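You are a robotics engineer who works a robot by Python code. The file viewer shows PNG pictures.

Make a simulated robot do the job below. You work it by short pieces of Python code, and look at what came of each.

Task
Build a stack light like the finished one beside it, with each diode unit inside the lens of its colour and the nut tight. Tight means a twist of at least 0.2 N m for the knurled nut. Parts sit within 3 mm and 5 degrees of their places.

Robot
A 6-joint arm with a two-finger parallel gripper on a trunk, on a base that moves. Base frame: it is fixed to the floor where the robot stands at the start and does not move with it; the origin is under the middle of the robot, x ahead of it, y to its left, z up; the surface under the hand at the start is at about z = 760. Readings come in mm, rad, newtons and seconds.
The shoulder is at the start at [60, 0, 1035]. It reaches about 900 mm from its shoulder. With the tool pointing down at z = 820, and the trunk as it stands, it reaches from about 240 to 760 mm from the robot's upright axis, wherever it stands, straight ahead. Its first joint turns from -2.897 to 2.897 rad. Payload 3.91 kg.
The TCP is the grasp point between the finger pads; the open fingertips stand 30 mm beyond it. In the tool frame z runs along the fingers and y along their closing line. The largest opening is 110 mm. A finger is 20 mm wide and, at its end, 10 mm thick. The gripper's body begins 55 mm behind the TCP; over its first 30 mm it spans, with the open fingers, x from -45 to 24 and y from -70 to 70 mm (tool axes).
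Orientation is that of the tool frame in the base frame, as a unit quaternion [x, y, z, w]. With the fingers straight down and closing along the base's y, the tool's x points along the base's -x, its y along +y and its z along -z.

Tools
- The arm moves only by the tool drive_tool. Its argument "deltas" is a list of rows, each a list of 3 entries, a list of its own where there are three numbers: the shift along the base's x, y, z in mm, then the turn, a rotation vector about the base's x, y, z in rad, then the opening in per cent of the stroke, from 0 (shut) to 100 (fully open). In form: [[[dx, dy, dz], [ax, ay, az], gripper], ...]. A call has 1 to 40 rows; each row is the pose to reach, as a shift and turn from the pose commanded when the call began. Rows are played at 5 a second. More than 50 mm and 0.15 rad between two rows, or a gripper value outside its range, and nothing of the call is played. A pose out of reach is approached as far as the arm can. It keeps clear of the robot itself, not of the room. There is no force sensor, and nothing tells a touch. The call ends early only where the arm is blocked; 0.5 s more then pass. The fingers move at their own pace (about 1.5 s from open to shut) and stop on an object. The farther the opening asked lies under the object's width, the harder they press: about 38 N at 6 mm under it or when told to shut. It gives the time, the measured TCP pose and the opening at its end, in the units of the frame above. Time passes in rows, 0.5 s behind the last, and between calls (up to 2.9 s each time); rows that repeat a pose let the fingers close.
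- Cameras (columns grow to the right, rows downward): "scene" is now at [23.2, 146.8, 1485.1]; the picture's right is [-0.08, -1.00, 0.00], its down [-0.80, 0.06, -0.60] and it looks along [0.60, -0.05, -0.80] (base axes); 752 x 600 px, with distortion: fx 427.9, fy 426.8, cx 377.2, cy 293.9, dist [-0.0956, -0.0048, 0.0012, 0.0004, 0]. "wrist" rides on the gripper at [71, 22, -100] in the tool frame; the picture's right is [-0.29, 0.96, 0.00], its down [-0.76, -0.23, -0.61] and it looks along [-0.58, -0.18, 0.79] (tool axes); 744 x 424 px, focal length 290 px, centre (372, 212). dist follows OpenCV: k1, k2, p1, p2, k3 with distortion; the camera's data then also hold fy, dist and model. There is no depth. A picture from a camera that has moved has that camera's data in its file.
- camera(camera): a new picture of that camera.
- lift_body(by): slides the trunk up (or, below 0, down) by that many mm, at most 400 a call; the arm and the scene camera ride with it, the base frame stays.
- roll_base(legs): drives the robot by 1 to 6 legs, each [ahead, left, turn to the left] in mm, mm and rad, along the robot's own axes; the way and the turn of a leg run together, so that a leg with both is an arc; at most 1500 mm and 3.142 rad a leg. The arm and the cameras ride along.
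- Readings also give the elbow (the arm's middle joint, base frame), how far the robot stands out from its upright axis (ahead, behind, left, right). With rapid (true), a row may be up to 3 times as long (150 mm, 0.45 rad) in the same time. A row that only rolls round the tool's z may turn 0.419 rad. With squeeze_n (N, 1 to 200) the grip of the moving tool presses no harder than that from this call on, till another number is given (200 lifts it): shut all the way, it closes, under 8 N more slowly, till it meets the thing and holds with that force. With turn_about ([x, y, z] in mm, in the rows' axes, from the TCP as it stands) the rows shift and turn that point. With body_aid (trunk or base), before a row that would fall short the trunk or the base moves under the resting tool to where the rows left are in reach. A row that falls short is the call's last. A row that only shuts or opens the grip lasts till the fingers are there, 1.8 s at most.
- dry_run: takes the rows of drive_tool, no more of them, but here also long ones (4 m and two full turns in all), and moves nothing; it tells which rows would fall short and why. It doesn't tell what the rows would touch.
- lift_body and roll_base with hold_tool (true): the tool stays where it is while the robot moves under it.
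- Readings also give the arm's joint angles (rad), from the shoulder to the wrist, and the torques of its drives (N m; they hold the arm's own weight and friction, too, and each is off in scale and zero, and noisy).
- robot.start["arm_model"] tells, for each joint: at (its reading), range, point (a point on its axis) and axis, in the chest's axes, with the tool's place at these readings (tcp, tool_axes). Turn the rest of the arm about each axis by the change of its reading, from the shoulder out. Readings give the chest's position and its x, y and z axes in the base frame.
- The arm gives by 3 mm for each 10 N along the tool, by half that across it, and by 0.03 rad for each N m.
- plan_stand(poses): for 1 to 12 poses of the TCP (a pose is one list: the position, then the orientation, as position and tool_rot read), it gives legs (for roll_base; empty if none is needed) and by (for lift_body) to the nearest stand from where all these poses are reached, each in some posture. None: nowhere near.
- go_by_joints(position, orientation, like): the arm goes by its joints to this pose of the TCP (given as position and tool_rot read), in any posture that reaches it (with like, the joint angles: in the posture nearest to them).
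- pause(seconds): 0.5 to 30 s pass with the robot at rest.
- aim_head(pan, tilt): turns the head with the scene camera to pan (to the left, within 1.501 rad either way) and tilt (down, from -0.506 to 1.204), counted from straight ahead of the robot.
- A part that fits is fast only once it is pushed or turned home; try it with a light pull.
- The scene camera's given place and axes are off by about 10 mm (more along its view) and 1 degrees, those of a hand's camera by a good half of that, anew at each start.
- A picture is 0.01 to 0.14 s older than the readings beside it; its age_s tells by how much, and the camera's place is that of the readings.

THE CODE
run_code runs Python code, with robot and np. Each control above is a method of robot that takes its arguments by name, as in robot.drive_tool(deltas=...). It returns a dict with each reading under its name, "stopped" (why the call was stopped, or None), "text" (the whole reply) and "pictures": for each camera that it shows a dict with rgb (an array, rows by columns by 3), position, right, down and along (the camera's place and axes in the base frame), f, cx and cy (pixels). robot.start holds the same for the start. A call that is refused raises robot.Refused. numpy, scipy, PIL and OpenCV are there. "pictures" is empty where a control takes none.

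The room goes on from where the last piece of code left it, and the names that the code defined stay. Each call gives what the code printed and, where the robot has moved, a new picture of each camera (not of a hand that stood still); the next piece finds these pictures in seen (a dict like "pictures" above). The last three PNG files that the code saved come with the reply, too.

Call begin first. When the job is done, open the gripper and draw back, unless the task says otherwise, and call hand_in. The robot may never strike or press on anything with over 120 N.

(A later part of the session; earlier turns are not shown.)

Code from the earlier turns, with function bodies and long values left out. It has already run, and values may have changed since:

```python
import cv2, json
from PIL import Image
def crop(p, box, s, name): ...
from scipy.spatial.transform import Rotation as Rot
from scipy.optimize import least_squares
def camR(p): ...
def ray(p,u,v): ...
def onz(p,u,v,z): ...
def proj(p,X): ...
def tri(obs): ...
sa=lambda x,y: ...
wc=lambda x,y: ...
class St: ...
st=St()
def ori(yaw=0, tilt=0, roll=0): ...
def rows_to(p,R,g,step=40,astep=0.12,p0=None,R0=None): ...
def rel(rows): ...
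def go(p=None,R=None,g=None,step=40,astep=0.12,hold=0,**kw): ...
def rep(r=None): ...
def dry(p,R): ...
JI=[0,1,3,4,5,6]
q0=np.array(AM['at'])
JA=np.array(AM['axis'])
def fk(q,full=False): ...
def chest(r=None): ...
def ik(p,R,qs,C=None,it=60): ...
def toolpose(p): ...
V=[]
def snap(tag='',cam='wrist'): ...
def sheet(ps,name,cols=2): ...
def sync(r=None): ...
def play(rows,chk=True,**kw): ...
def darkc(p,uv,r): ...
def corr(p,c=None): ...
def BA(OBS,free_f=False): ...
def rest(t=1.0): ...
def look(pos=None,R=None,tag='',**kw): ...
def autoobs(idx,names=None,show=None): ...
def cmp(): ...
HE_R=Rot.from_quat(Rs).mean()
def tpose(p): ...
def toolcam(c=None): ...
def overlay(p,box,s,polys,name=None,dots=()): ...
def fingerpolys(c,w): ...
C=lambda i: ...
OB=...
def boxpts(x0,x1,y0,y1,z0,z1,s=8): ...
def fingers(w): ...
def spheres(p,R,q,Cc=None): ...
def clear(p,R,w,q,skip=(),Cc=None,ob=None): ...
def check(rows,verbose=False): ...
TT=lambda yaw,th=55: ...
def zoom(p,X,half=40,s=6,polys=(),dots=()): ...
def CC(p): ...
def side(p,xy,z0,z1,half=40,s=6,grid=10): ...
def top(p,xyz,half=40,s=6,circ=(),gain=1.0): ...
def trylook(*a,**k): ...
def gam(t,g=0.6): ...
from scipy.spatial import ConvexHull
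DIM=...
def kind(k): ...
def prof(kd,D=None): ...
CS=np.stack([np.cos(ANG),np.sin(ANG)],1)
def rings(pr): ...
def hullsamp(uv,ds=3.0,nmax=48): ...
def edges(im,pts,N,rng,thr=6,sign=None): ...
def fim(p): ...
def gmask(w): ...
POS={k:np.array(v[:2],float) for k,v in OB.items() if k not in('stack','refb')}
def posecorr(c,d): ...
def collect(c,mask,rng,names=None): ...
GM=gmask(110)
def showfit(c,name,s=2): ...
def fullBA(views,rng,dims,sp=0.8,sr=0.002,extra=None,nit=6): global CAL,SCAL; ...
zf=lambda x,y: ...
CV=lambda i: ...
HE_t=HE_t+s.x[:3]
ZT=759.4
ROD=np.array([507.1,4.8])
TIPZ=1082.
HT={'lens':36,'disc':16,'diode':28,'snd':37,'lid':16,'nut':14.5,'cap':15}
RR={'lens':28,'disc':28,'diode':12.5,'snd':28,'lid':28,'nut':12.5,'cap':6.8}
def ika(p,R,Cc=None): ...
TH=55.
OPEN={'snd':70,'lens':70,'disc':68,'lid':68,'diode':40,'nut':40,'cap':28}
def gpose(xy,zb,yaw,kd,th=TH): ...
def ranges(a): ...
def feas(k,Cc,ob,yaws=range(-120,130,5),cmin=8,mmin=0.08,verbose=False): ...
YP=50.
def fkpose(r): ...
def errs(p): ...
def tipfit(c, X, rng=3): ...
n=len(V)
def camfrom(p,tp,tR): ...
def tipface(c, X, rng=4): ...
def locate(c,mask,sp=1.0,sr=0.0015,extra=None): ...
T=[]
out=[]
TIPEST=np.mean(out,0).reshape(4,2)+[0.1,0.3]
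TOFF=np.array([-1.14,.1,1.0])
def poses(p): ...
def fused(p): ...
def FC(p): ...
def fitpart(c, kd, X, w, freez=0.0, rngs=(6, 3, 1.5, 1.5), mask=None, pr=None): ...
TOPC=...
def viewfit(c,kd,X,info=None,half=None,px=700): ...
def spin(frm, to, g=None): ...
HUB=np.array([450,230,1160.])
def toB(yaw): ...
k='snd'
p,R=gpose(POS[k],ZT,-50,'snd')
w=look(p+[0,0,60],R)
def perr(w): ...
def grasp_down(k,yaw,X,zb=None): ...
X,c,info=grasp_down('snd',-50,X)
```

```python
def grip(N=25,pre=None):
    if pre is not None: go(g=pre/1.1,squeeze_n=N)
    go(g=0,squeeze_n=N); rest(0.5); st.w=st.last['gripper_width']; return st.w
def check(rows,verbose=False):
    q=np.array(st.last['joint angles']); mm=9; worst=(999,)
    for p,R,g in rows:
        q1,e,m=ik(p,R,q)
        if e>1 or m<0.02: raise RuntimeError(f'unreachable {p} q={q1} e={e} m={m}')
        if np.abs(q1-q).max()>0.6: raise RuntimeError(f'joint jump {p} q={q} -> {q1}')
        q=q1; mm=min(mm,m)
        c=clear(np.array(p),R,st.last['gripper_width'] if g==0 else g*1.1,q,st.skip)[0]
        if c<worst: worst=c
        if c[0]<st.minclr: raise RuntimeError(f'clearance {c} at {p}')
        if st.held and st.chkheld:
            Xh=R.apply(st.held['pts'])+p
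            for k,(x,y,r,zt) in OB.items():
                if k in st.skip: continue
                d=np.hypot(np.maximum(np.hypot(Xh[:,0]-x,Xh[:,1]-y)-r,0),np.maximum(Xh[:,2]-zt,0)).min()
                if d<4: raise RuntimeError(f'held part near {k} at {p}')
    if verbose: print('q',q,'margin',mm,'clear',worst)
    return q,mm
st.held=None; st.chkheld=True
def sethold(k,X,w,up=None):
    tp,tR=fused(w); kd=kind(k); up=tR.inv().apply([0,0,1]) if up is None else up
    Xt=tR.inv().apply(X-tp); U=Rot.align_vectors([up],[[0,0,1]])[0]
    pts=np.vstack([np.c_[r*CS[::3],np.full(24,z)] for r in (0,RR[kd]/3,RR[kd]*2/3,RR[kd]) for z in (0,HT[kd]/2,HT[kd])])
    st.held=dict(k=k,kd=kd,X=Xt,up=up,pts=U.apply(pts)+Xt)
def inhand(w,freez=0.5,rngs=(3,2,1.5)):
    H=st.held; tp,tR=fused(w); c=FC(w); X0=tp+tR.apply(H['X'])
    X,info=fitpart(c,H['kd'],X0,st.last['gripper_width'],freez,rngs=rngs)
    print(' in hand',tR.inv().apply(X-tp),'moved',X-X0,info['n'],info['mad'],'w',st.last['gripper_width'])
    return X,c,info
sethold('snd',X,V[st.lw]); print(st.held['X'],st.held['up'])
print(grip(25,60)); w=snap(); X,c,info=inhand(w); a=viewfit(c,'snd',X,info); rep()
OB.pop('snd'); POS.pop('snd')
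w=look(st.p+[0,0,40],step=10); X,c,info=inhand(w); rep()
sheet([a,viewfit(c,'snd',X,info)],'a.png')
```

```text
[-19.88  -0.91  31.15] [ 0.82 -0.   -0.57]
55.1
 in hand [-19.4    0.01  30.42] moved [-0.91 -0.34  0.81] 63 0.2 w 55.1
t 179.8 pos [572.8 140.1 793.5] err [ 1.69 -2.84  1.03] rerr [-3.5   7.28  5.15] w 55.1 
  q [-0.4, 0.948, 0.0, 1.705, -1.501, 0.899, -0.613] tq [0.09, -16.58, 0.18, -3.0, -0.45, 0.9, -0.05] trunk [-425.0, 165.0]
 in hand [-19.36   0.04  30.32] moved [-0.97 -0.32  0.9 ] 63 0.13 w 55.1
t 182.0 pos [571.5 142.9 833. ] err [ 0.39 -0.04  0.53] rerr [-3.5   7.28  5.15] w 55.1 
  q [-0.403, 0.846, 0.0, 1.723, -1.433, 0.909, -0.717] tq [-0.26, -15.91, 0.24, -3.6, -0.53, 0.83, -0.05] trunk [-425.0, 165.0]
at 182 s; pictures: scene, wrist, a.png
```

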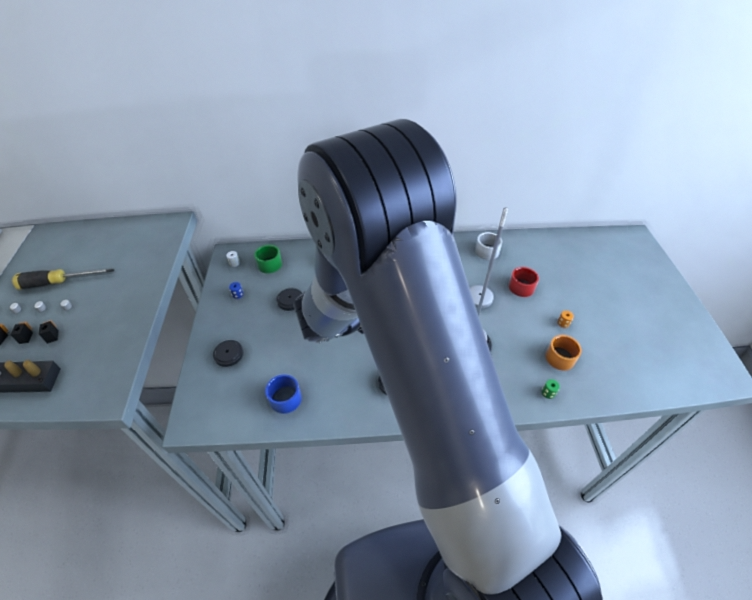

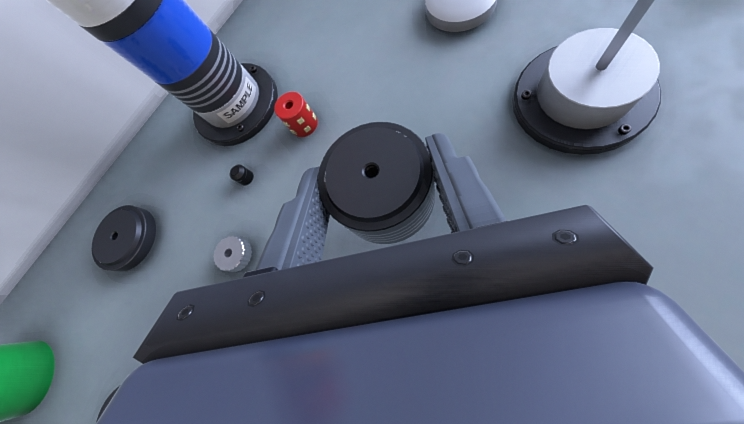

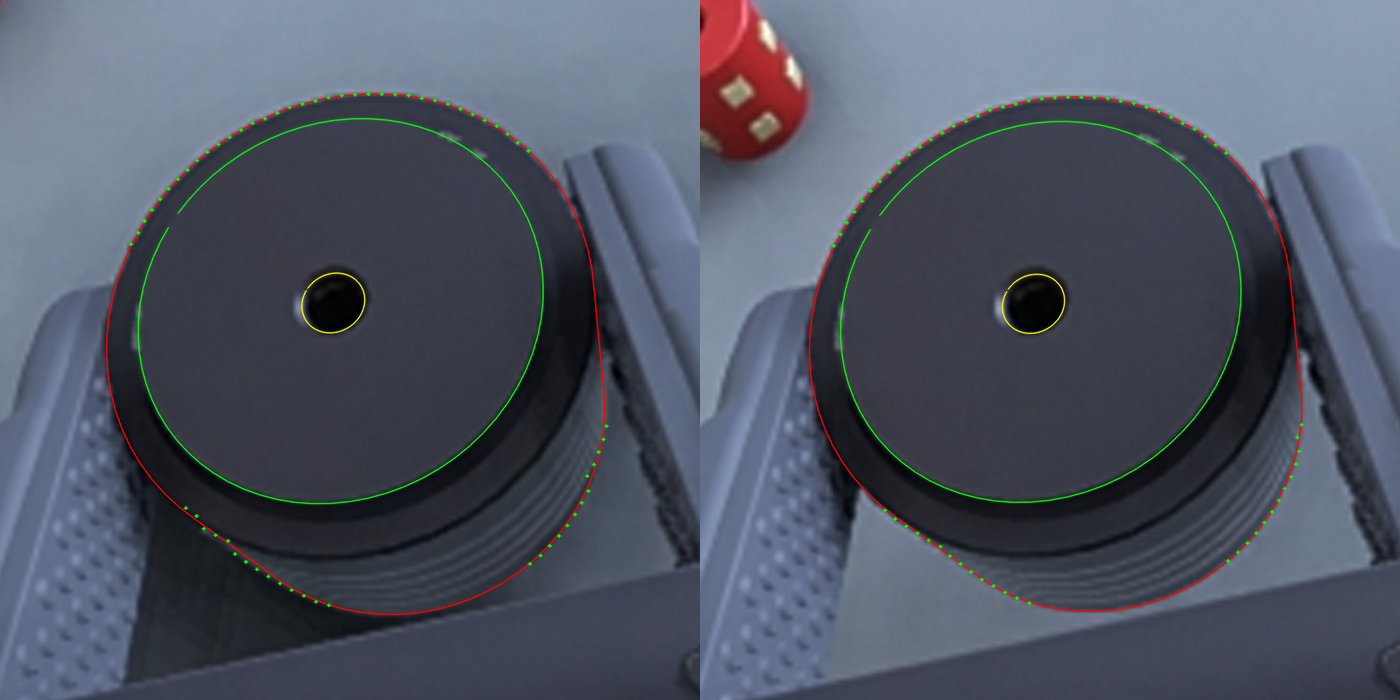

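```python
sethold('snd',X,w,st.held['up'])
def toA(yaw_from):
    go(HUB,TT(yaw_from,0)); spin(yaw_from+180,-130)
def placeR():
    R=TT(YP,TH); return Rot.align_vectors([[0,0,1]],[R.apply(st.held['up'])])[0]*R
def placepose(zb):
    R=placeR(); return np.r_[ROD,zb]-R.apply(st.held['X']),R
def lateral(w,lm=True):
    # offset of the held part's axis from the rod tip, by each pose source
    H=st.held; P=poses(w); E=[(tp+tR.apply(H['X']))[:2]-TIPEST[j+1] for j,(tp,tR) in enumerate(P)]; wt=[.15,.25,.6]
    if lm:
        mk=gmask(st.last['gripper_width']); c=CC(w); tp,tR=P[0]
        cv2.fillConvexPoly(mk,cv2.convexHull(np.round(proj(c,tR.apply(H['pts'])+tp)).astype(np.int32)),1); mk=cv2.dilate(mk,np.ones((5,5),np.uint8))
        c2,d6=locate(c,mk); Xc=camR(c).T@(tp+tR.apply(H['X'])-c['position']); E.append((camR(c2)@Xc+c2['position'])[:2]-TIPEST[0]); wt=[.0,.2,.4,.4]
    tp,tR=fused(w); e=sum(a*b for a,b in zip(wt,E)); z=(tp+tR.apply(H['X']))[2]
    print(' lateral',e,'by source',np.array(E).round(1).tolist(),'z',round(z,1),'tilt',tR.apply(H['up'])[:2]*1000)
    return e,z,tR.apply(H['up'])
st.skip=()
go(st.p+[-10,15,160]); toA(-50)
p,R=placepose(TIPZ+40); go(p+[-20,0,20],R); go(p,R)
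p,R=placepose(TIPZ+15); w=look(p,R,'hover',step=10); rep()
X,c,info=inhand(w); e,z,up=lateral(w)
s=snap('hover','scene')
sheet([viewfit(c,'snd',X,info),zoom(s,np.r_[ROD,TIPZ+10],44,8)],'a.png')
```

```text
t 199.4 pos [ 498.8   -6.5 1132. ] err [ 0.58 -0.73  1.78] rerr [-10.91  -3.33   4.87] w 55.1 
  q [0.675, 0.265, 0.0, 1.504, 0.972, 1.438, 1.408] tq [-0.05, -10.35, 0.13, -7.1, 1.0, 0.13, -0.04] trunk [-425.0, 165.0]
 in hand [-19.15   0.03  30.12] moved [-0.04 -0.02  0.29] 62 0.1 w 55.1
 lateral [-0.6   0.01] by source [[-0.5, 1.1], [-0.3, -0.4], [-0.8, -0.6], [-0.5, 0.8]] z 1097.3 tilt [-5.59  9.67]
at 199 s; pictures: scene, wrist, a.png
```

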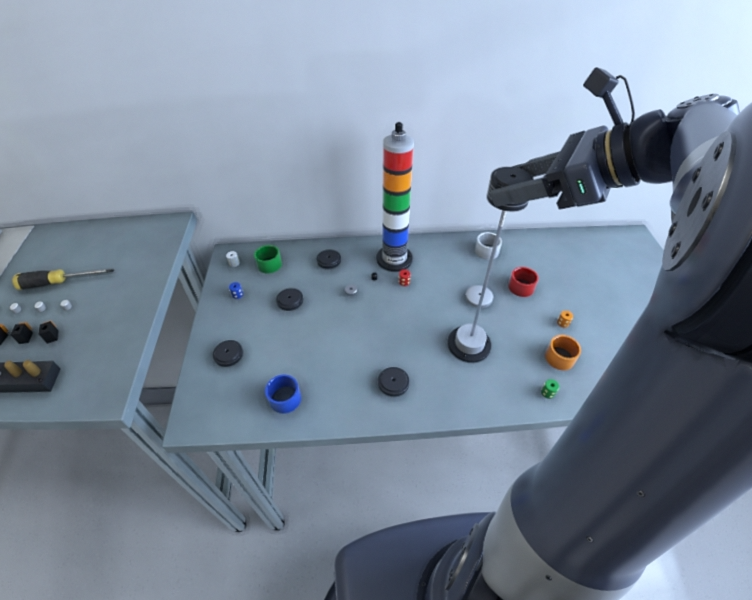

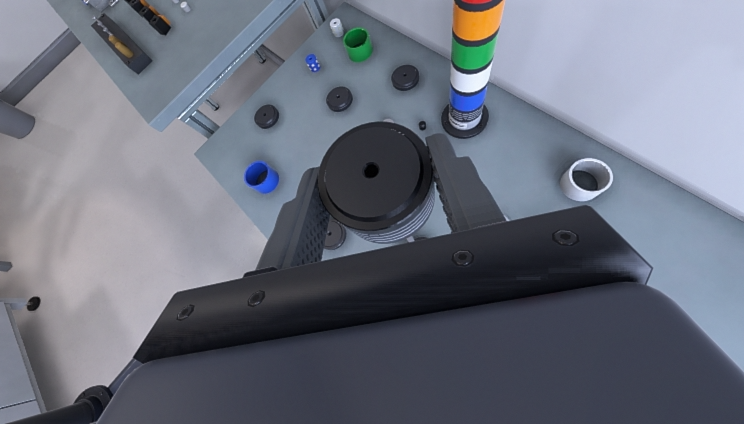

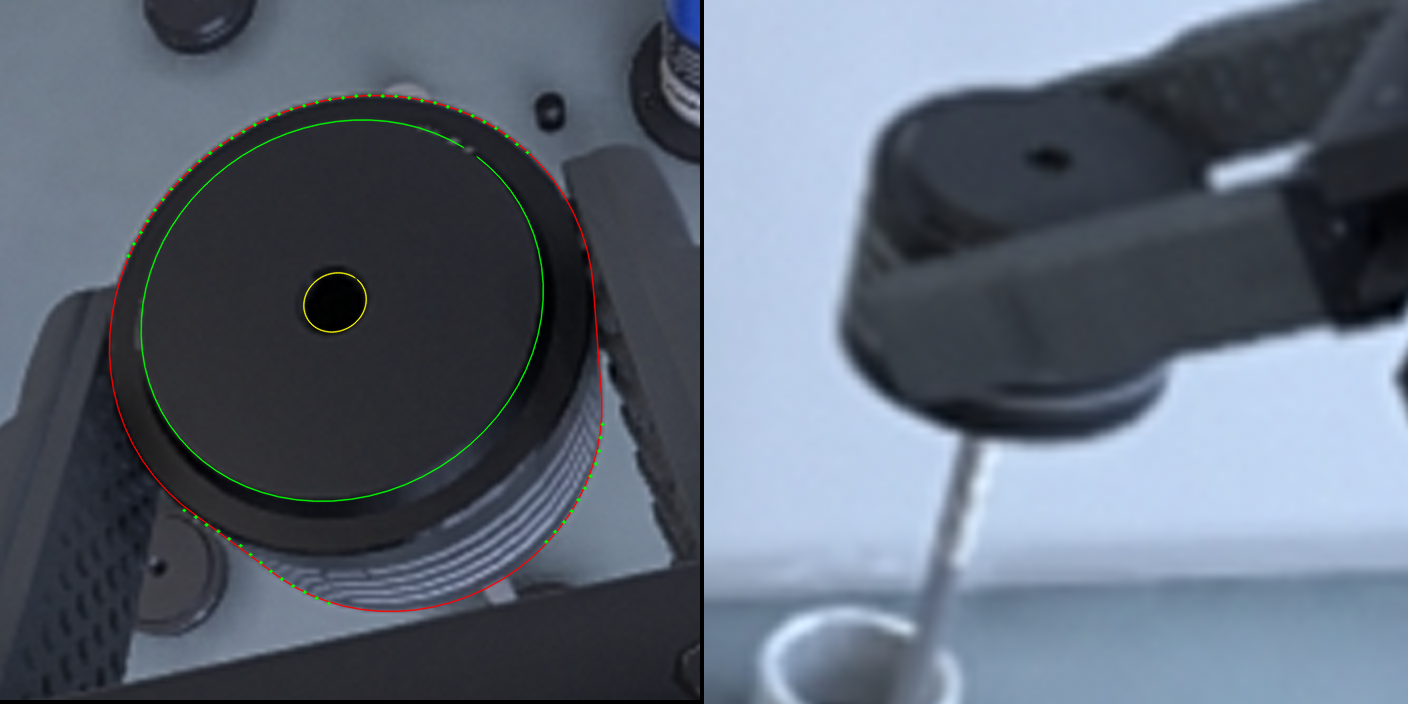

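```python
def inhand(w,freez=0.5,rngs=(3,2,1.5),upd=True):
    H=st.held; tR=placeR(); tp=np.zeros(3); c=camfrom(w,tp,tR); X0=tR.apply(H['X'])
    X,info=fitpart(c,H['kd'],X0,w['rd']['gripper_width'],freez,rngs=rngs); Xt=tR.inv().apply(X)
    print(' in hand',Xt,'moved',X-X0,info['n'],info['mad'],'w',w['rd']['gripper_width'])
    if upd: H['pts']=H['pts']+Xt-H['X']; H['X']=Xt
    return X,c,info
def jac(r):
    p,R,P,A=fk(r['joint angles'],True); return np.vstack([np.cross(A,p-P).T/1000,A.T])
def tq(r): return np.array(r['joint torques'])[JI]
def force(r,r0):
    # force of the surroundings on the tool, from the change of the drives' torques
    J=jac(r)[:3]; d=tq(r)-tq(r0); W=np.array([1,1,1,2.5,2.5,2.5]); return -np.linalg.lstsq(J.T*W[:,None],d*W,rcond=None)[0]
def partz(r):
    rp=np.array(r['position']); rR=Rot.from_quat(r['tool_rot']); fp,fR=fkpose(r)
    return 0.5*(rp+rR.apply(TOFF+st.held['X']))+0.5*(fp+fR.apply(TOFF+st.held['X']))
def cmdz(): return (st.p+st.R.apply(st.held['X']))
def nudge(e,dz,up=None,gain=1.0,step=5):
    Xp=cmdz(); R=st.R
    if up is not None: R=Rot.from_rotvec(gain*Rot.align_vectors([[0,0,1]],[up])[0].as_rotvec())*R
    Xp=Xp+np.r_[-gain*np.array(e),dz]; go(Xp-R.apply(st.held['X']),R,step=step)
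def descend(total,stepmm,fmax=6,r0=None,quiet=False,rowstep=5):
    r0=r0 or st.last; n=int(np.ceil(total/stepmm)); lag0=partz(r0)[2]-cmdz()[2] if r0 is st.last else st.lag0; st.lag0=lag0
    for i in range(n):
        r=go(st.p-[0,0,total/n],step=rowstep); F=force(r,r0); pz=partz(r); lag=pz[2]-cmdz()[2]-lag0
        if not quiet: print('  z %.1f lag %.1f xy'%(pz[2],lag),pz[:2]-ROD,'F',F)
        if F[2]>fmax: return True
    return False
st.skip=('rod',); st.chkheld=False
inhand(w); e,z,up=lateral(w)
nudge(e,-6,up); w=look(); e,z,up=lateral(w)
nudge(e,TIPZ+4-z,up,0.7); w=look(); e,z,up=lateral(w)
hit=descend(14,2); print(hit)
w=look(); X,c,info=inhand(w,upd=False); s=snap('hover','scene')
sheet([viewfit(c,'snd',X,info),zoom(s,np.r_[ROD,TIPZ+10],44,8)],'a.png')
```

```text
in hand [-19.18   0.17  30.11] moved [ 0.06 -0.13  0.27] 61 0.08 w 55.1
 lateral [-0.55 -0.15] by source [[-0.4, 1.0], [-0.2, -0.6], [-0.7, -0.7], [-0.5, 0.6]] z 1097.6 tilt [-5.59  9.67]
 lateral [-0.75  0.42] by source [[0.1, 1.7], [-1.1, 1.1], [-0.8, -0.4], [-0.5, 0.9]] z 1091.6 tilt [ 2.99 -0.67]
 lateral [ 0.4 -0.6] by source [[0.5, -0.6], [0.9, -1.0], [-0.0, -0.9], [0.6, -0.1]] z 1085.9 tilt [ 2.79 -1.03]
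  z 1083.4 lag -0.9 xy [ 1.37 -1.  ] F [-0.02  0.14  0.17]
  z 1082.2 lag -0.1 xy [ 1.82 -2.14] F [-0.13  0.01  0.1 ]
  z 1081.8 lag 1.5 xy [ 1.77 -2.1 ] F [-1.54  0.74  3.16]
  z 1078.5 lag 0.1 xy [ 1.78 -1.19] F [-0.7   0.63 -0.12]
  z 1077.4 lag 1.1 xy [ 1.4  -1.99] F [-3.2   2.83  0.52]
  z 1075.2 lag 0.9 xy [ 1.62 -1.84] F [-3.53  1.62  0.51]
  z 1073.5 lag 1.1 xy [ 1.25 -1.81] F [-3.99  1.1   1.05]
False
 in hand [-19.13   0.15  30.01] moved [-0.05 -0.03  0.1 ] 62 0.05 w 55.1
at 207 s; pictures: scene, wrist, a.png
```

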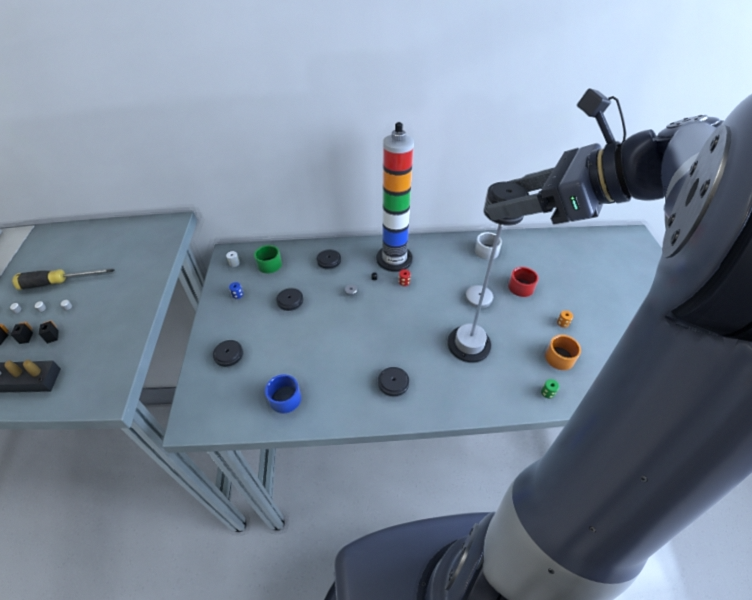

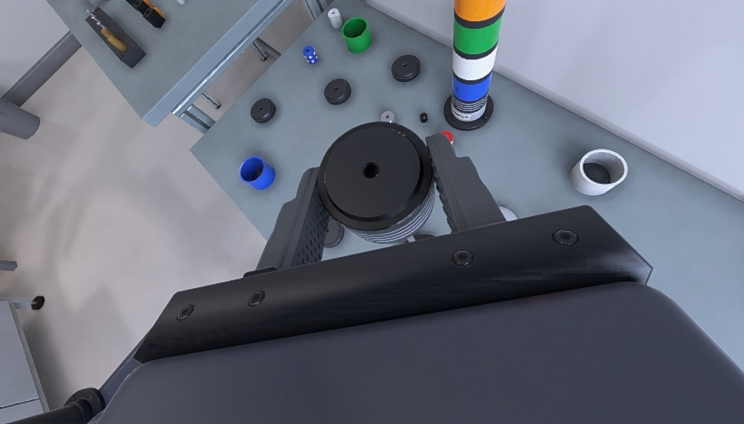

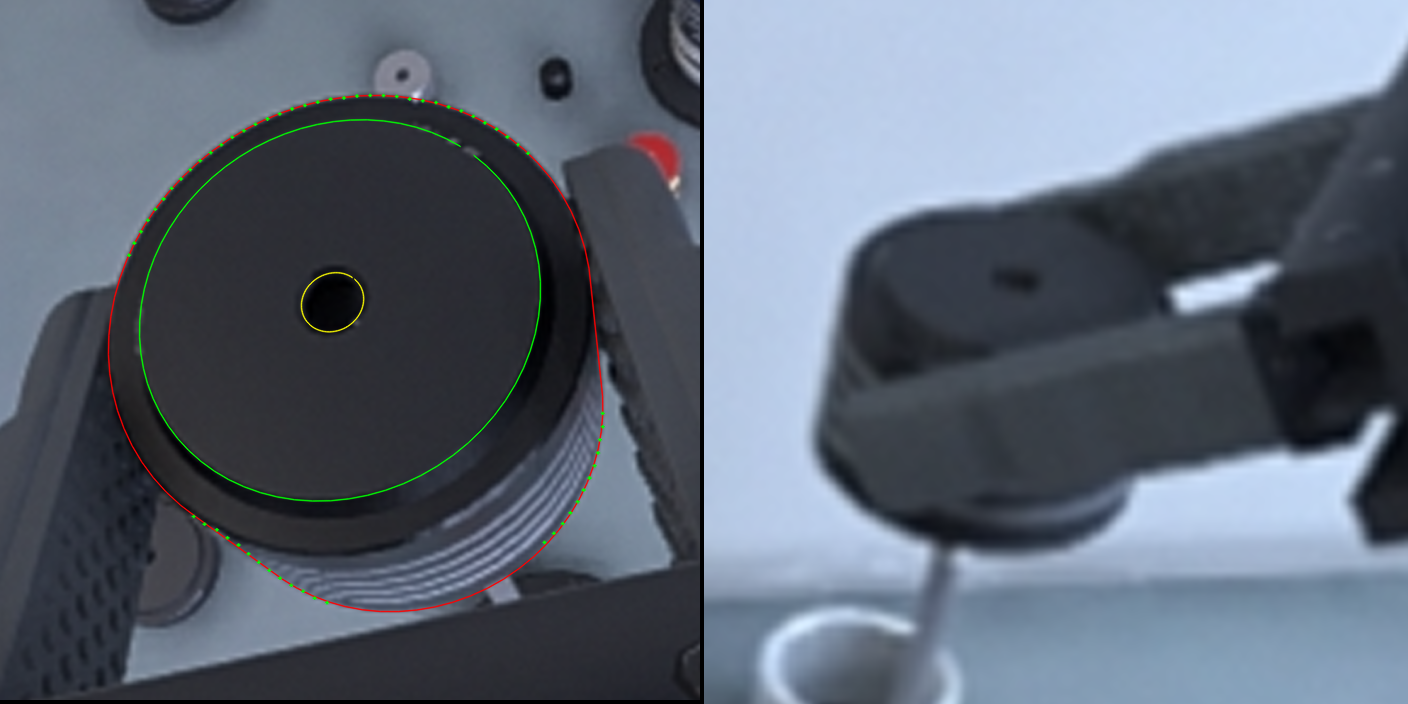

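```python
def linkR(q):
    R=np.eye(3); Rs=[]; A=[]
    for i in JI:
        a=JA[i]/np.linalg.norm(JA[i]); A.append(R@a); R=R@Rot.from_rotvec(a*(q[i]-q0[i])).as_matrix(); Rs.append(R)
    return Rs,A
def gbasis(q):
    Rs,A=linkR(q); B=np.zeros((6,18))
    for i in range(6):
        for j in range(i,6): B[i,3*j:3*j+3]=np.cross([0,0,1.],A[i])@Rs[j]
    return B
TD=[(p['rd']['joint angles'],tq(p['rd'])) for p in V if p['cam']=='wrist' and p['i']<len(V)-2]
def fitgrav(TD):
    B=np.array([gbasis(q) for q,t in TD]); T=np.array([t for q,t in TD]); W=np.array([.4,.6,.4,.1,.1,.05])
    f=lambda x:np.r_[((B@x[:18]*(1+x[18:24])+x[24:30]-T)/W).ravel(),x[:18]/30,x[18:24]/0.05,x[24:30]/0.5]
    s=least_squares(f,np.zeros(30)); x=s.x; print('res sd',(B@x[:18]*(1+x[18:24])+x[24:30]-T).std(0),'scale',x[18:24],'zero',x[24:]); return x
GX=fitgrav(TD)
def gtq(r): return gbasis(r['joint angles'])@GX[:18]*(1+GX[18:24])+GX[24:30]
def rtq(r): return tq(r)-gtq(r)
def force(r,b):
    J=jac(r)[:3]; d=rtq(r)-b; W=np.array([1,1,1,2.5,2.5,2.5]); return -np.linalg.lstsq(J.T*W[:,None],d*W,rcond=None)[0]
for p in V[-12:]:
    if p['cam']=='wrist': print(p['i'],p['tag'],rtq(p['rd']))
```

```text
res sd [0.16 0.2  0.13 0.04 0.03 0.02] scale [ 0.   -0.01  0.   -0.01  0.02 -0.  ] zero [-0.07 -0.02 -0.07 -0.01 -0.05 -0.05]
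52 reh [ 0.05 -0.05 -0.04 -0.04  0.02 -0.02]
53  [-0.01  0.07  0.12  0.02  0.    0.  ]
54 pick [-0.04  0.01  0.05  0.    0.01  0.  ]
55 pick [ 0.03 -0.07  0.03  0.04 -0.01  0.01]
56  [ 0.16 -0.24 -0.09 -0.04  0.1   0.  ]
57  [-0.19 -0.26 -0.13 -0.05  0.1   0.  ]
58 hover [ 0.02 -0.28 -0.11  0.09  0.02  0.01]
60  [-0.13 -0.24 -0.25  0.1  -0.01 -0.01]
61  [-0.15 -0.15 -0.25  0.1   0.    0.  ]
62  [-0.01  0.51 -0.95  0.36 -0.83 -0.04]
at 207 s; pictures: none, as the robot has not moved
```

```python
def baseline(n=4):
    b=[]
    for i in range(n): b.append(rtq(rest(0.5)))
    st.b=np.mean(b,0); return st.b
st.b=np.mean([rtq(V[i]['rd']) for i in (58,60,61)],0)
def slide(zto,stepmm,fmax=5,comply=0.12,show=1,rowstep=6):
    # lowers until the commanded underside is at zto or an upward force is felt
    i=0
    while cmdz()[2]>zto+0.01:
        F=force(st.last,st.b); d=np.zeros(2)
        if np.linalg.norm(F[:2])>1.5: d=np.clip(comply*F[:2],-0.8,0.8)
        r=go(st.p+np.r_[d,-min(stepmm,cmdz()[2]-zto)],step=rowstep); F=force(r,st.b); pz=partz(r); i+=1
        if i%show==0 or F[2]>fmax*0.6: print('  cmd %.1f z %.1f xy'%(cmdz()[2],pz[2]),pz[:2]-ROD,'F',F)
        if F[2]>fmax: return True
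        if np.linalg.norm(F[:2])>20: raise RuntimeError('side force')
    return False
print(slide(1040,5))
w=look(); X,c,info=inhand(w,upd=False); a=viewfit(c,'snd',X,info)
if not slide(800,12,show=2):
    st.skip=('rod','stack'); print(slide(785,1.5,fmax=3))
w=look(); X,c,info=inhand(w,upd=False); s=snap('down','scene')
sheet([a,viewfit(c,'snd',X,info),zoom(s,np.r_[ROD,800],44,8)],'a.png')
```

```text
cmd 1066.6 z 1067.2 xy [ 1.59 -1.75] F [-1.6   0.61  0.78]
  cmd 1061.6 z 1061.7 xy [ 1.74 -0.95] F [-2.06  0.6   1.1 ]
  cmd 1056.6 z 1056.5 xy [ 0.99 -1.27] F [0.04 0.23 0.13]
  cmd 1051.6 z 1051.9 xy [ 0.85 -1.46] F [-1.81 -0.64  1.13]
  cmd 1046.6 z 1045.6 xy [ 1.8  -1.15] F [-1.    0.13  0.56]
  cmd 1041.6 z 1042.0 xy [ 1.02 -0.68] F [ 0.75  0.29 -0.4 ]
  cmd 1040.0 z 1040.5 xy [ 0.7  -1.97] F [-0.4  -0.37  0.38]
False
 in hand [-19.13   0.17  29.98] moved [-0.06 -0.06  0.12] 62 0.06 w 55.1
  cmd 1016.0 z 1016.0 xy [ 1.31 -0.87] F [-0.02  0.53 -0.06]
  cmd 992.0 z 993.6 xy [-0.23 -0.87] F [1.55 1.2  0.26]
  cmd 968.0 z 969.9 xy [ 1.18 -1.06] F [ 0.25 -0.67 -0.28]
  cmd 944.0 z 944.9 xy [ 0.76 -1.1 ] F [-3.18  2.22  0.76]
  cmd 920.0 z 920.7 xy [ 1.22 -1.05] F [-0.8   0.52 -0.38]
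  cmd 896.0 z 895.0 xy [ 0.6  -1.24] F [ 1.83 -1.02  0.48]
  cmd 872.0 z 871.2 xy [ 1.45 -1.44] F [ 0.38 -0.   -0.28]
  cmd 848.0 z 848.4 xy [ 0.92 -1.25] F [-2.17  0.59  0.85]
  cmd 824.0 z 824.6 xy [ 0.96 -0.8 ] F [ 0.59  0.04 -0.54]
  cmd 800.0 z 802.0 xy [ 1.02 -0.77] F [-1.9  -3.02  1.47]
  cmd 798.5 z 799.2 xy [ 1.04 -1.46] F [-1.16 -0.03 -0.09]
  cmd 797.0 z 797.4 xy [ 1.27 -1.2 ] F [-0.72  0.31 -0.01]
  cmd 795.5 z 797.4 xy [ 1.25 -1.24] F [-1.05  3.27  0.53]
  cmd 794.0 z 795.3 xy [ 0.95 -0.82] F [-1.08  1.35  0.03]
  cmd 792.5 z 794.0 xy [ 1.27 -1.52] F [-1.23  0.93  0.08]
  cmd 791.0 z 792.2 xy [ 0.56 -1.56] F [-0.9  -0.73  1.22]
  cmd 789.5 z 790.6 xy [ 1.57 -0.82] F [0.82 0.78 2.42]
  cmd 788.0 z 790.7 xy [ 1.74 -0.85] F [-1.57  1.36  9.44]
True
 in hand [-19.16   0.16  30.21] moved [ 0.04  0.08 -0.04] 56 0.08 w 55.1
at 234 s; pictures: scene, wrist, a.png
```

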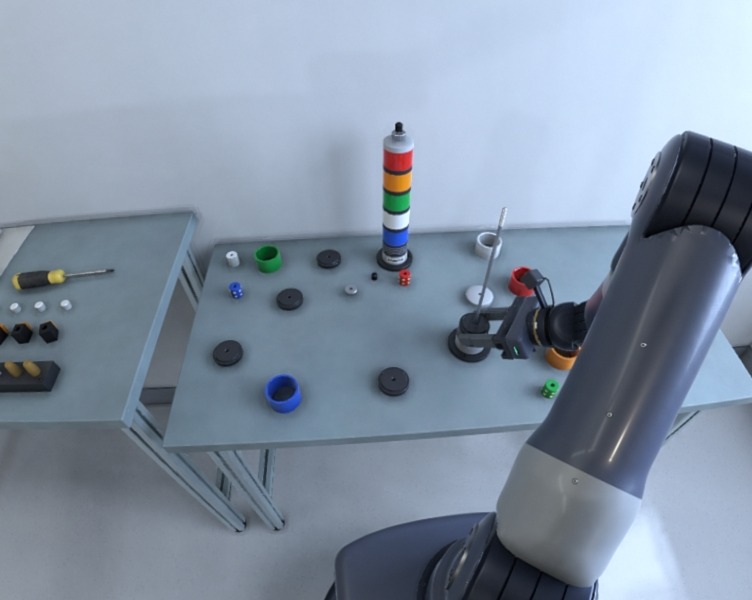

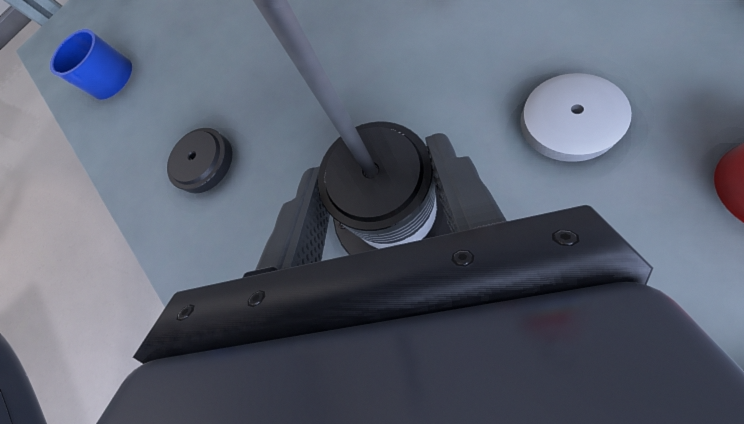

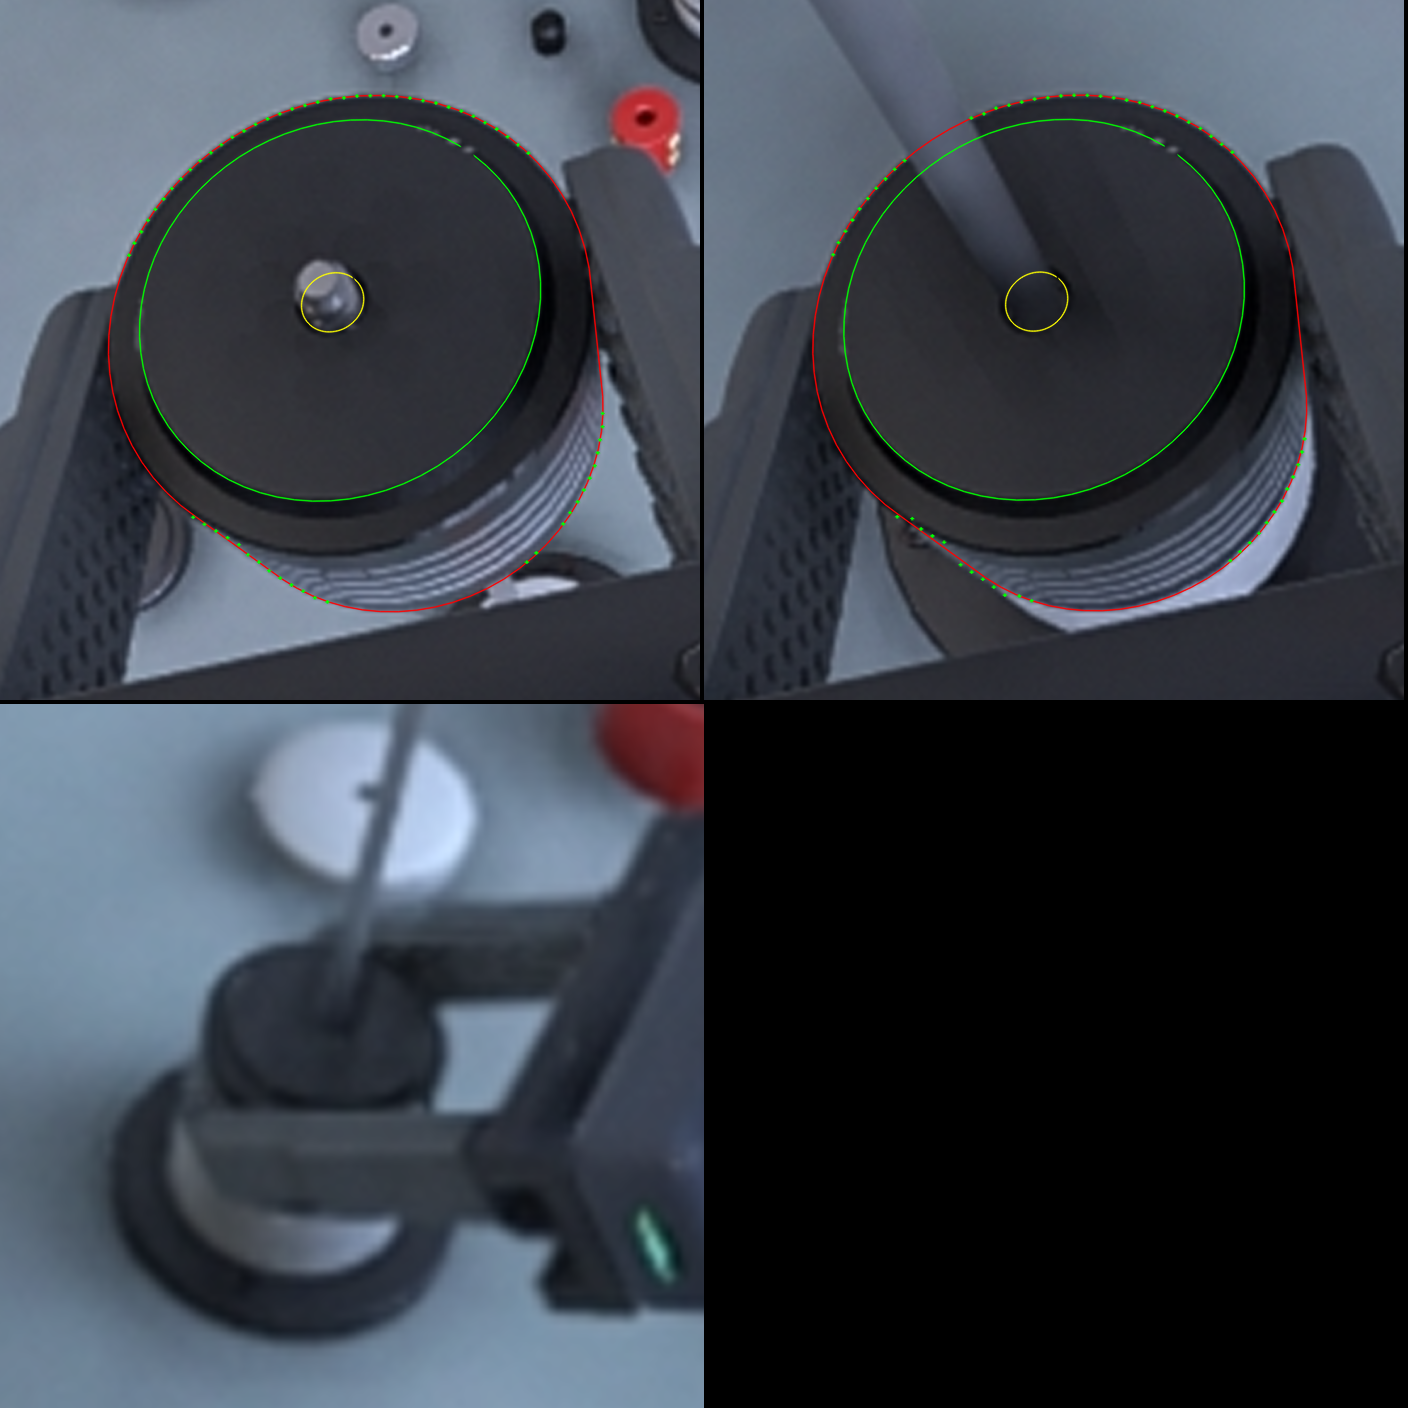

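```python
TIPEST[:,1]-=0.25
PZT=np.array([1.05,-1.15])
def hdir(yaw): return np.array([np.cos(np.radians(yaw)),np.sin(np.radians(yaw)),0])
def release(ztop,relax=1.0,g=None):
    kd=st.held['kd']; go(st.p+[0,0,relax]); st.skip=('rod','stack')
    go(g=(st.last['gripper_width']+3)/1.1); go(g=g or OPEN[kd]+4); st.held=None
    OB['stack']=(*ROD,28,ztop)
    go(st.p+[0,0,12],step=10); go(st.p-hdir(YP)*55+[0,0,35],step=20); st.skip=(); st.chkheld=True
def opts(k,ob=None,yaws=range(-90,120,10)):
    for yaw in yaws:
        res=[]
        for dz in(0,100,250,390):
            p,R=gpose(POS[k],ZT+dz,yaw,kind(k)); sol=[(q,m) for q,m in ika(p,R) if m>0.06 and q[5]>0]
            if not sol: break
            res.append((clear(p,R,OPEN[kind(k)]*1.1,sol[0][0],(k,'table'))[0],sol[0][1],sol[0][0]))
        if len(res)==4 and min(r[0] for r in res)[0]>6: print(yaw,min(r[0] for r in res),'margin %.2f'%min(r[1] for r in res),'q5..7',res[0][2][4:],res[-1][2][4:])
release(827)
w=look(tag='placed'); s=snap('placed','scene')
opts('dB')
```

```text
-20 (14.3, 'table2', 'arm3') margin 0.30 q5..7 [-1.21  0.89 -1.27] [-0.84  1.38 -2.1 ]
-10 (25.1, 'table', 'body') margin 0.52 q5..7 [-1.36  0.71 -1.23] [-0.77  1.17 -2.17]
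0 (25.1, 'table', 'body') margin 0.66 q5..7 [-1.56  0.54 -1.15] [-0.66  0.99 -2.3 ]
10 (21.0, 'disc2', 'body') margin 0.49 q5..7 [-1.85  0.38 -1.  ] [-0.51  0.84 -2.51]
20 (9.1, 'disc2', 'body') margin 0.20 q5..7 [-2.33  0.26 -0.66] [-0.28  0.73 -2.8 ]
40 (9.1, 'disc2', 'body') margin 0.23 q5..7 [2.28 0.26 0.7 ] [0.3  0.74 2.77]
50 (9.1, 'disc2', 'body') margin 0.51 q5..7 [1.82 0.4  1.01] [0.52 0.85 2.49]
60 (9.3, 'disc2', 'body') margin 0.65 q5..7 [1.54 0.55 1.16] [0.67 1.   2.29]
70 (10.2, 'disc2', 'body') margin 0.50 q5..7 [1.35 0.73 1.23] [0.77 1.19 2.16]
80 (8.5, 'LG', 'body') margin 0.27 q5..7 [1.2  0.91 1.27] [0.84 1.4  2.09]
at 239 s; pictures: scene, wrist
```

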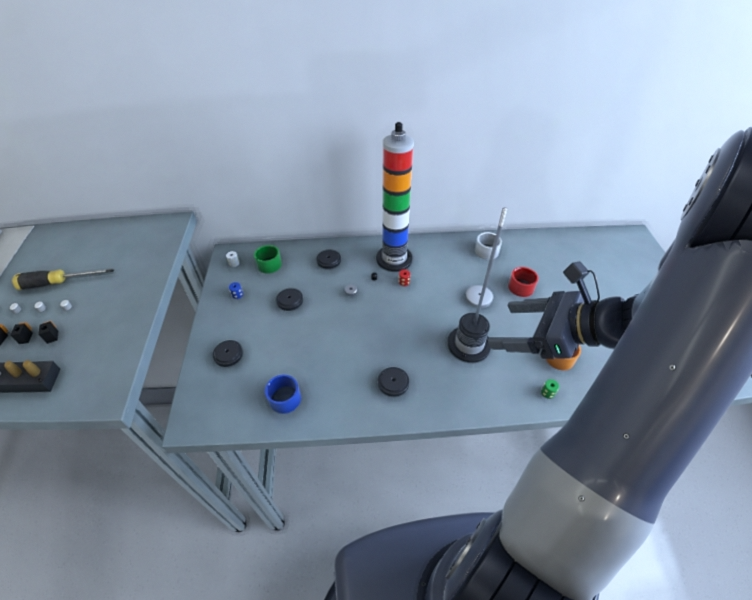

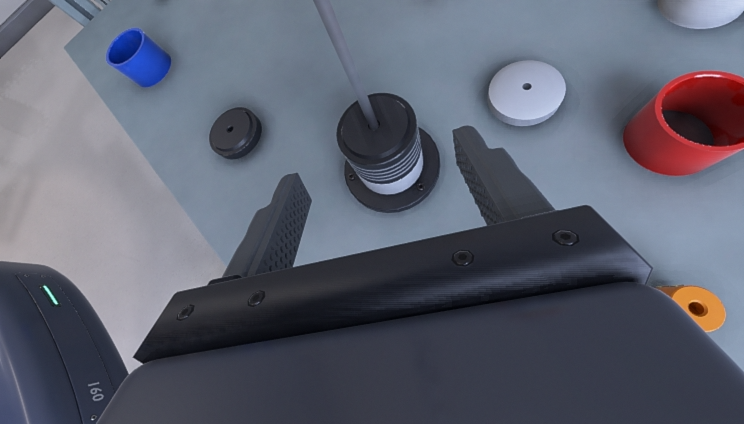

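```python
ZS=1165.
def approach(k,yaw,zs=ZS):
    kd=kind(k); p,R=gpose(POS[k],ZT,yaw,kd); st.skip=()
    if st.p[2]<zs-1: go([st.p[0],st.p[1],zs])
    go([p[0],p[1],zs],R,g=OPEN[kd])
    w=look(p+[0,0,60],R,'pick'); st.lw=w['i']
    c=FC(w); X,info=fitpart(c,kd,np.r_[POS[k],ZT],st.last['gripper_width'],0.7); print(' seen',X,'map',POS[k],info['n'],info['mad'])
    if np.linalg.norm(X[:2]-POS[k])>4: Image.fromarray(viewfit(c,kd,X,info)).save('a.png'); raise RuntimeError('part not where expected')
    X,c,info=grasp_down(k,yaw,X); st.X=X
    return viewfit(c,kd,X,info)
def take(k,N=25):
    kd=kind(k); sethold(k,st.X,V[st.lw]); print(' hold',st.held['X'])
    wd=grip(N,2*RR[kd]+4); OB.pop(k); POS.pop(k); st.chkheld=False
    w=look(st.p+[0,0,45],step=10,tag='held'); X,c,info=inhand(w); st.skip=(); st.chkheld=True
    return viewfit(c,kd,X,info)
a=approach('dB',60); Image.fromarray(a).save('a.png')
```

```text
seen [703.38 458.54 759.65] map [701.79 458.51] 62 0.2
 dz 18 part [702.76 458.9  760.4 ] 76 0.2 tcp-target [ 0.97 -0.81 19.74] rot [ 1.59 -0.86  4.19]
 dz 0 part [703.33 457.76 760.31] 85 0.17 tcp-target [-0.74 -0.27  0.44] rot [-1.1   0.47 -4.99]
at 252 s; pictures: scene, wrist, a.png
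```

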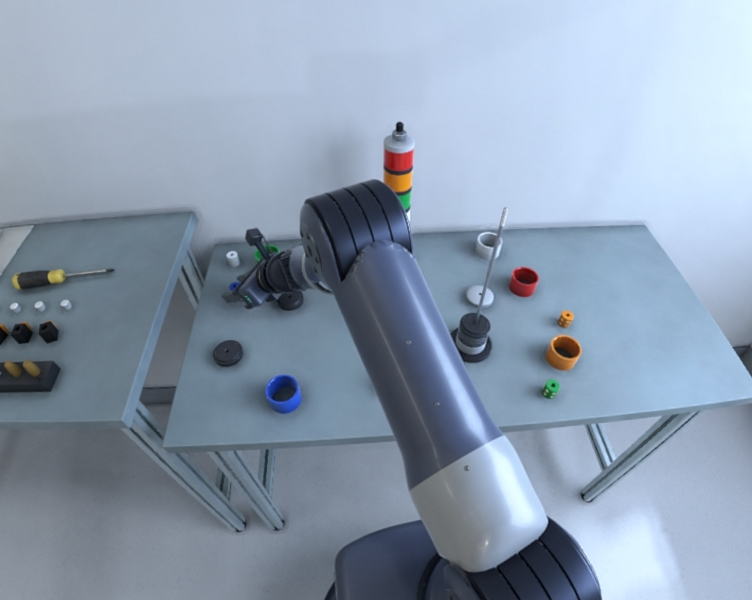

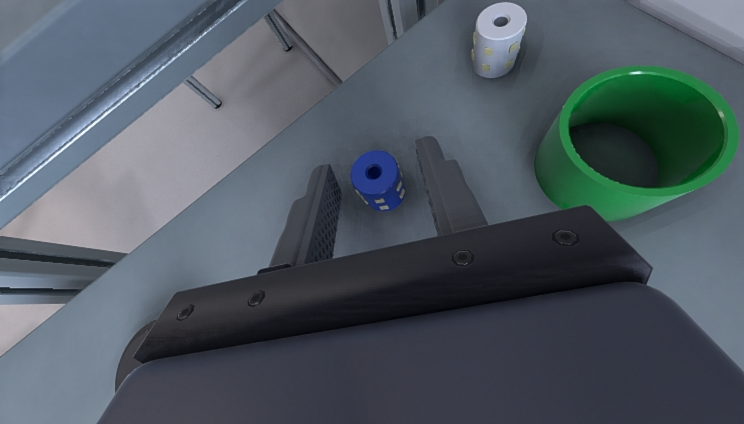

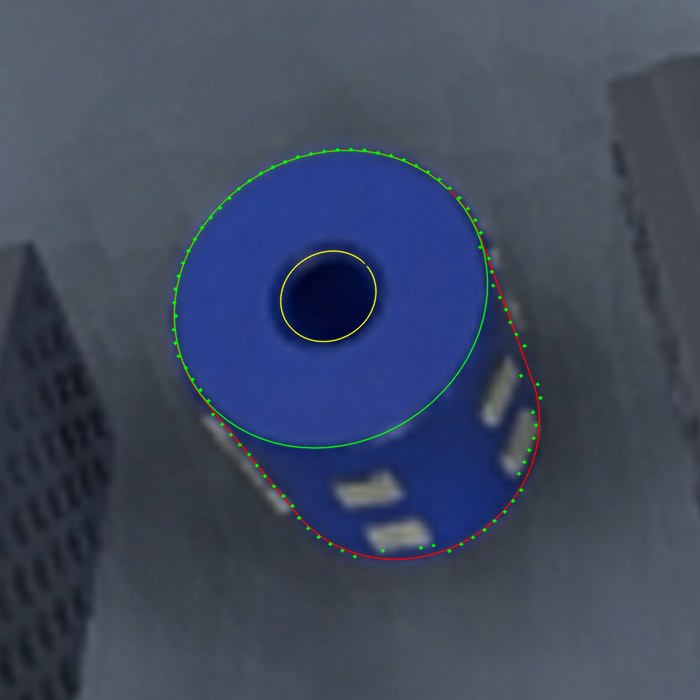

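```python
def hover(zs=ZS):
    st.skip=(); st.chkheld=True
    if st.p[2]<zs-1: go([st.p[0],st.p[1],zs])
    p,R=placepose(TIPZ+40); go([p[0],p[1],max(zs,p[2])],R); go(p,R,step=20)
    st.skip=('rod',); st.chkheld=False
    p,R=placepose(TIPZ+16); w=look(p,R,'hover',step=8); baseline(3)
    X,c,info=inhand(w); e,z,up=lateral(w); img=viewfit(c,st.held['kd'],X,info)
    nudge(e,-6,up,0.8); w=look(); e,z,up=lateral(w)
    nudge(e,TIPZ+4.5-z,up,0.6); w=look(); e,z,up=lateral(w)
    if np.linalg.norm(e)>0.7:
        nudge(e,-1.5,None,0.6); w=look(); e,z,up=lateral(w)
    return img
a=take('dB',20); b=hover(); sheet([a,b],'a.png')
```

```text
hold [-15.52   0.42  29.97]
 in hand [-16.16   0.26  29.19] moved [-0.77 -0.67 -0.07] 35 0.07 w 23.0
 in hand [-16.22   0.4   29.44] moved [ 0.22  0.04 -0.2 ] 29 0.32 w 23.0
 lateral [2.14 2.47] by source [[1.4, 2.6], [2.1, 1.6], [2.7, 2.8], [1.6, 2.5]] z 1096.8 tilt [-1.35  4.45]
 lateral [-0.87  0.35] by source [[-0.4, 0.7], [-0.8, -0.6], [-0.5, 0.8], [-1.2, 0.4]] z 1092.5 tilt [-1.7   4.72]
 lateral [ 0.35 -1.82] by source [[0.8, -0.4], [0.3, -2.9], [0.7, -1.2], [-0.0, -1.9]] z 1086.1 tilt [-3.19 -4.22]
 lateral [-0.5  -0.99] by source [[-1.6, -0.3], [-0.2, -2.6], [-0.1, -0.6], [-1.0, -0.6]] z 1084.6 tilt [-2.24 -3.24]
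at 272 s; pictures: scene, wrist, a.png
```

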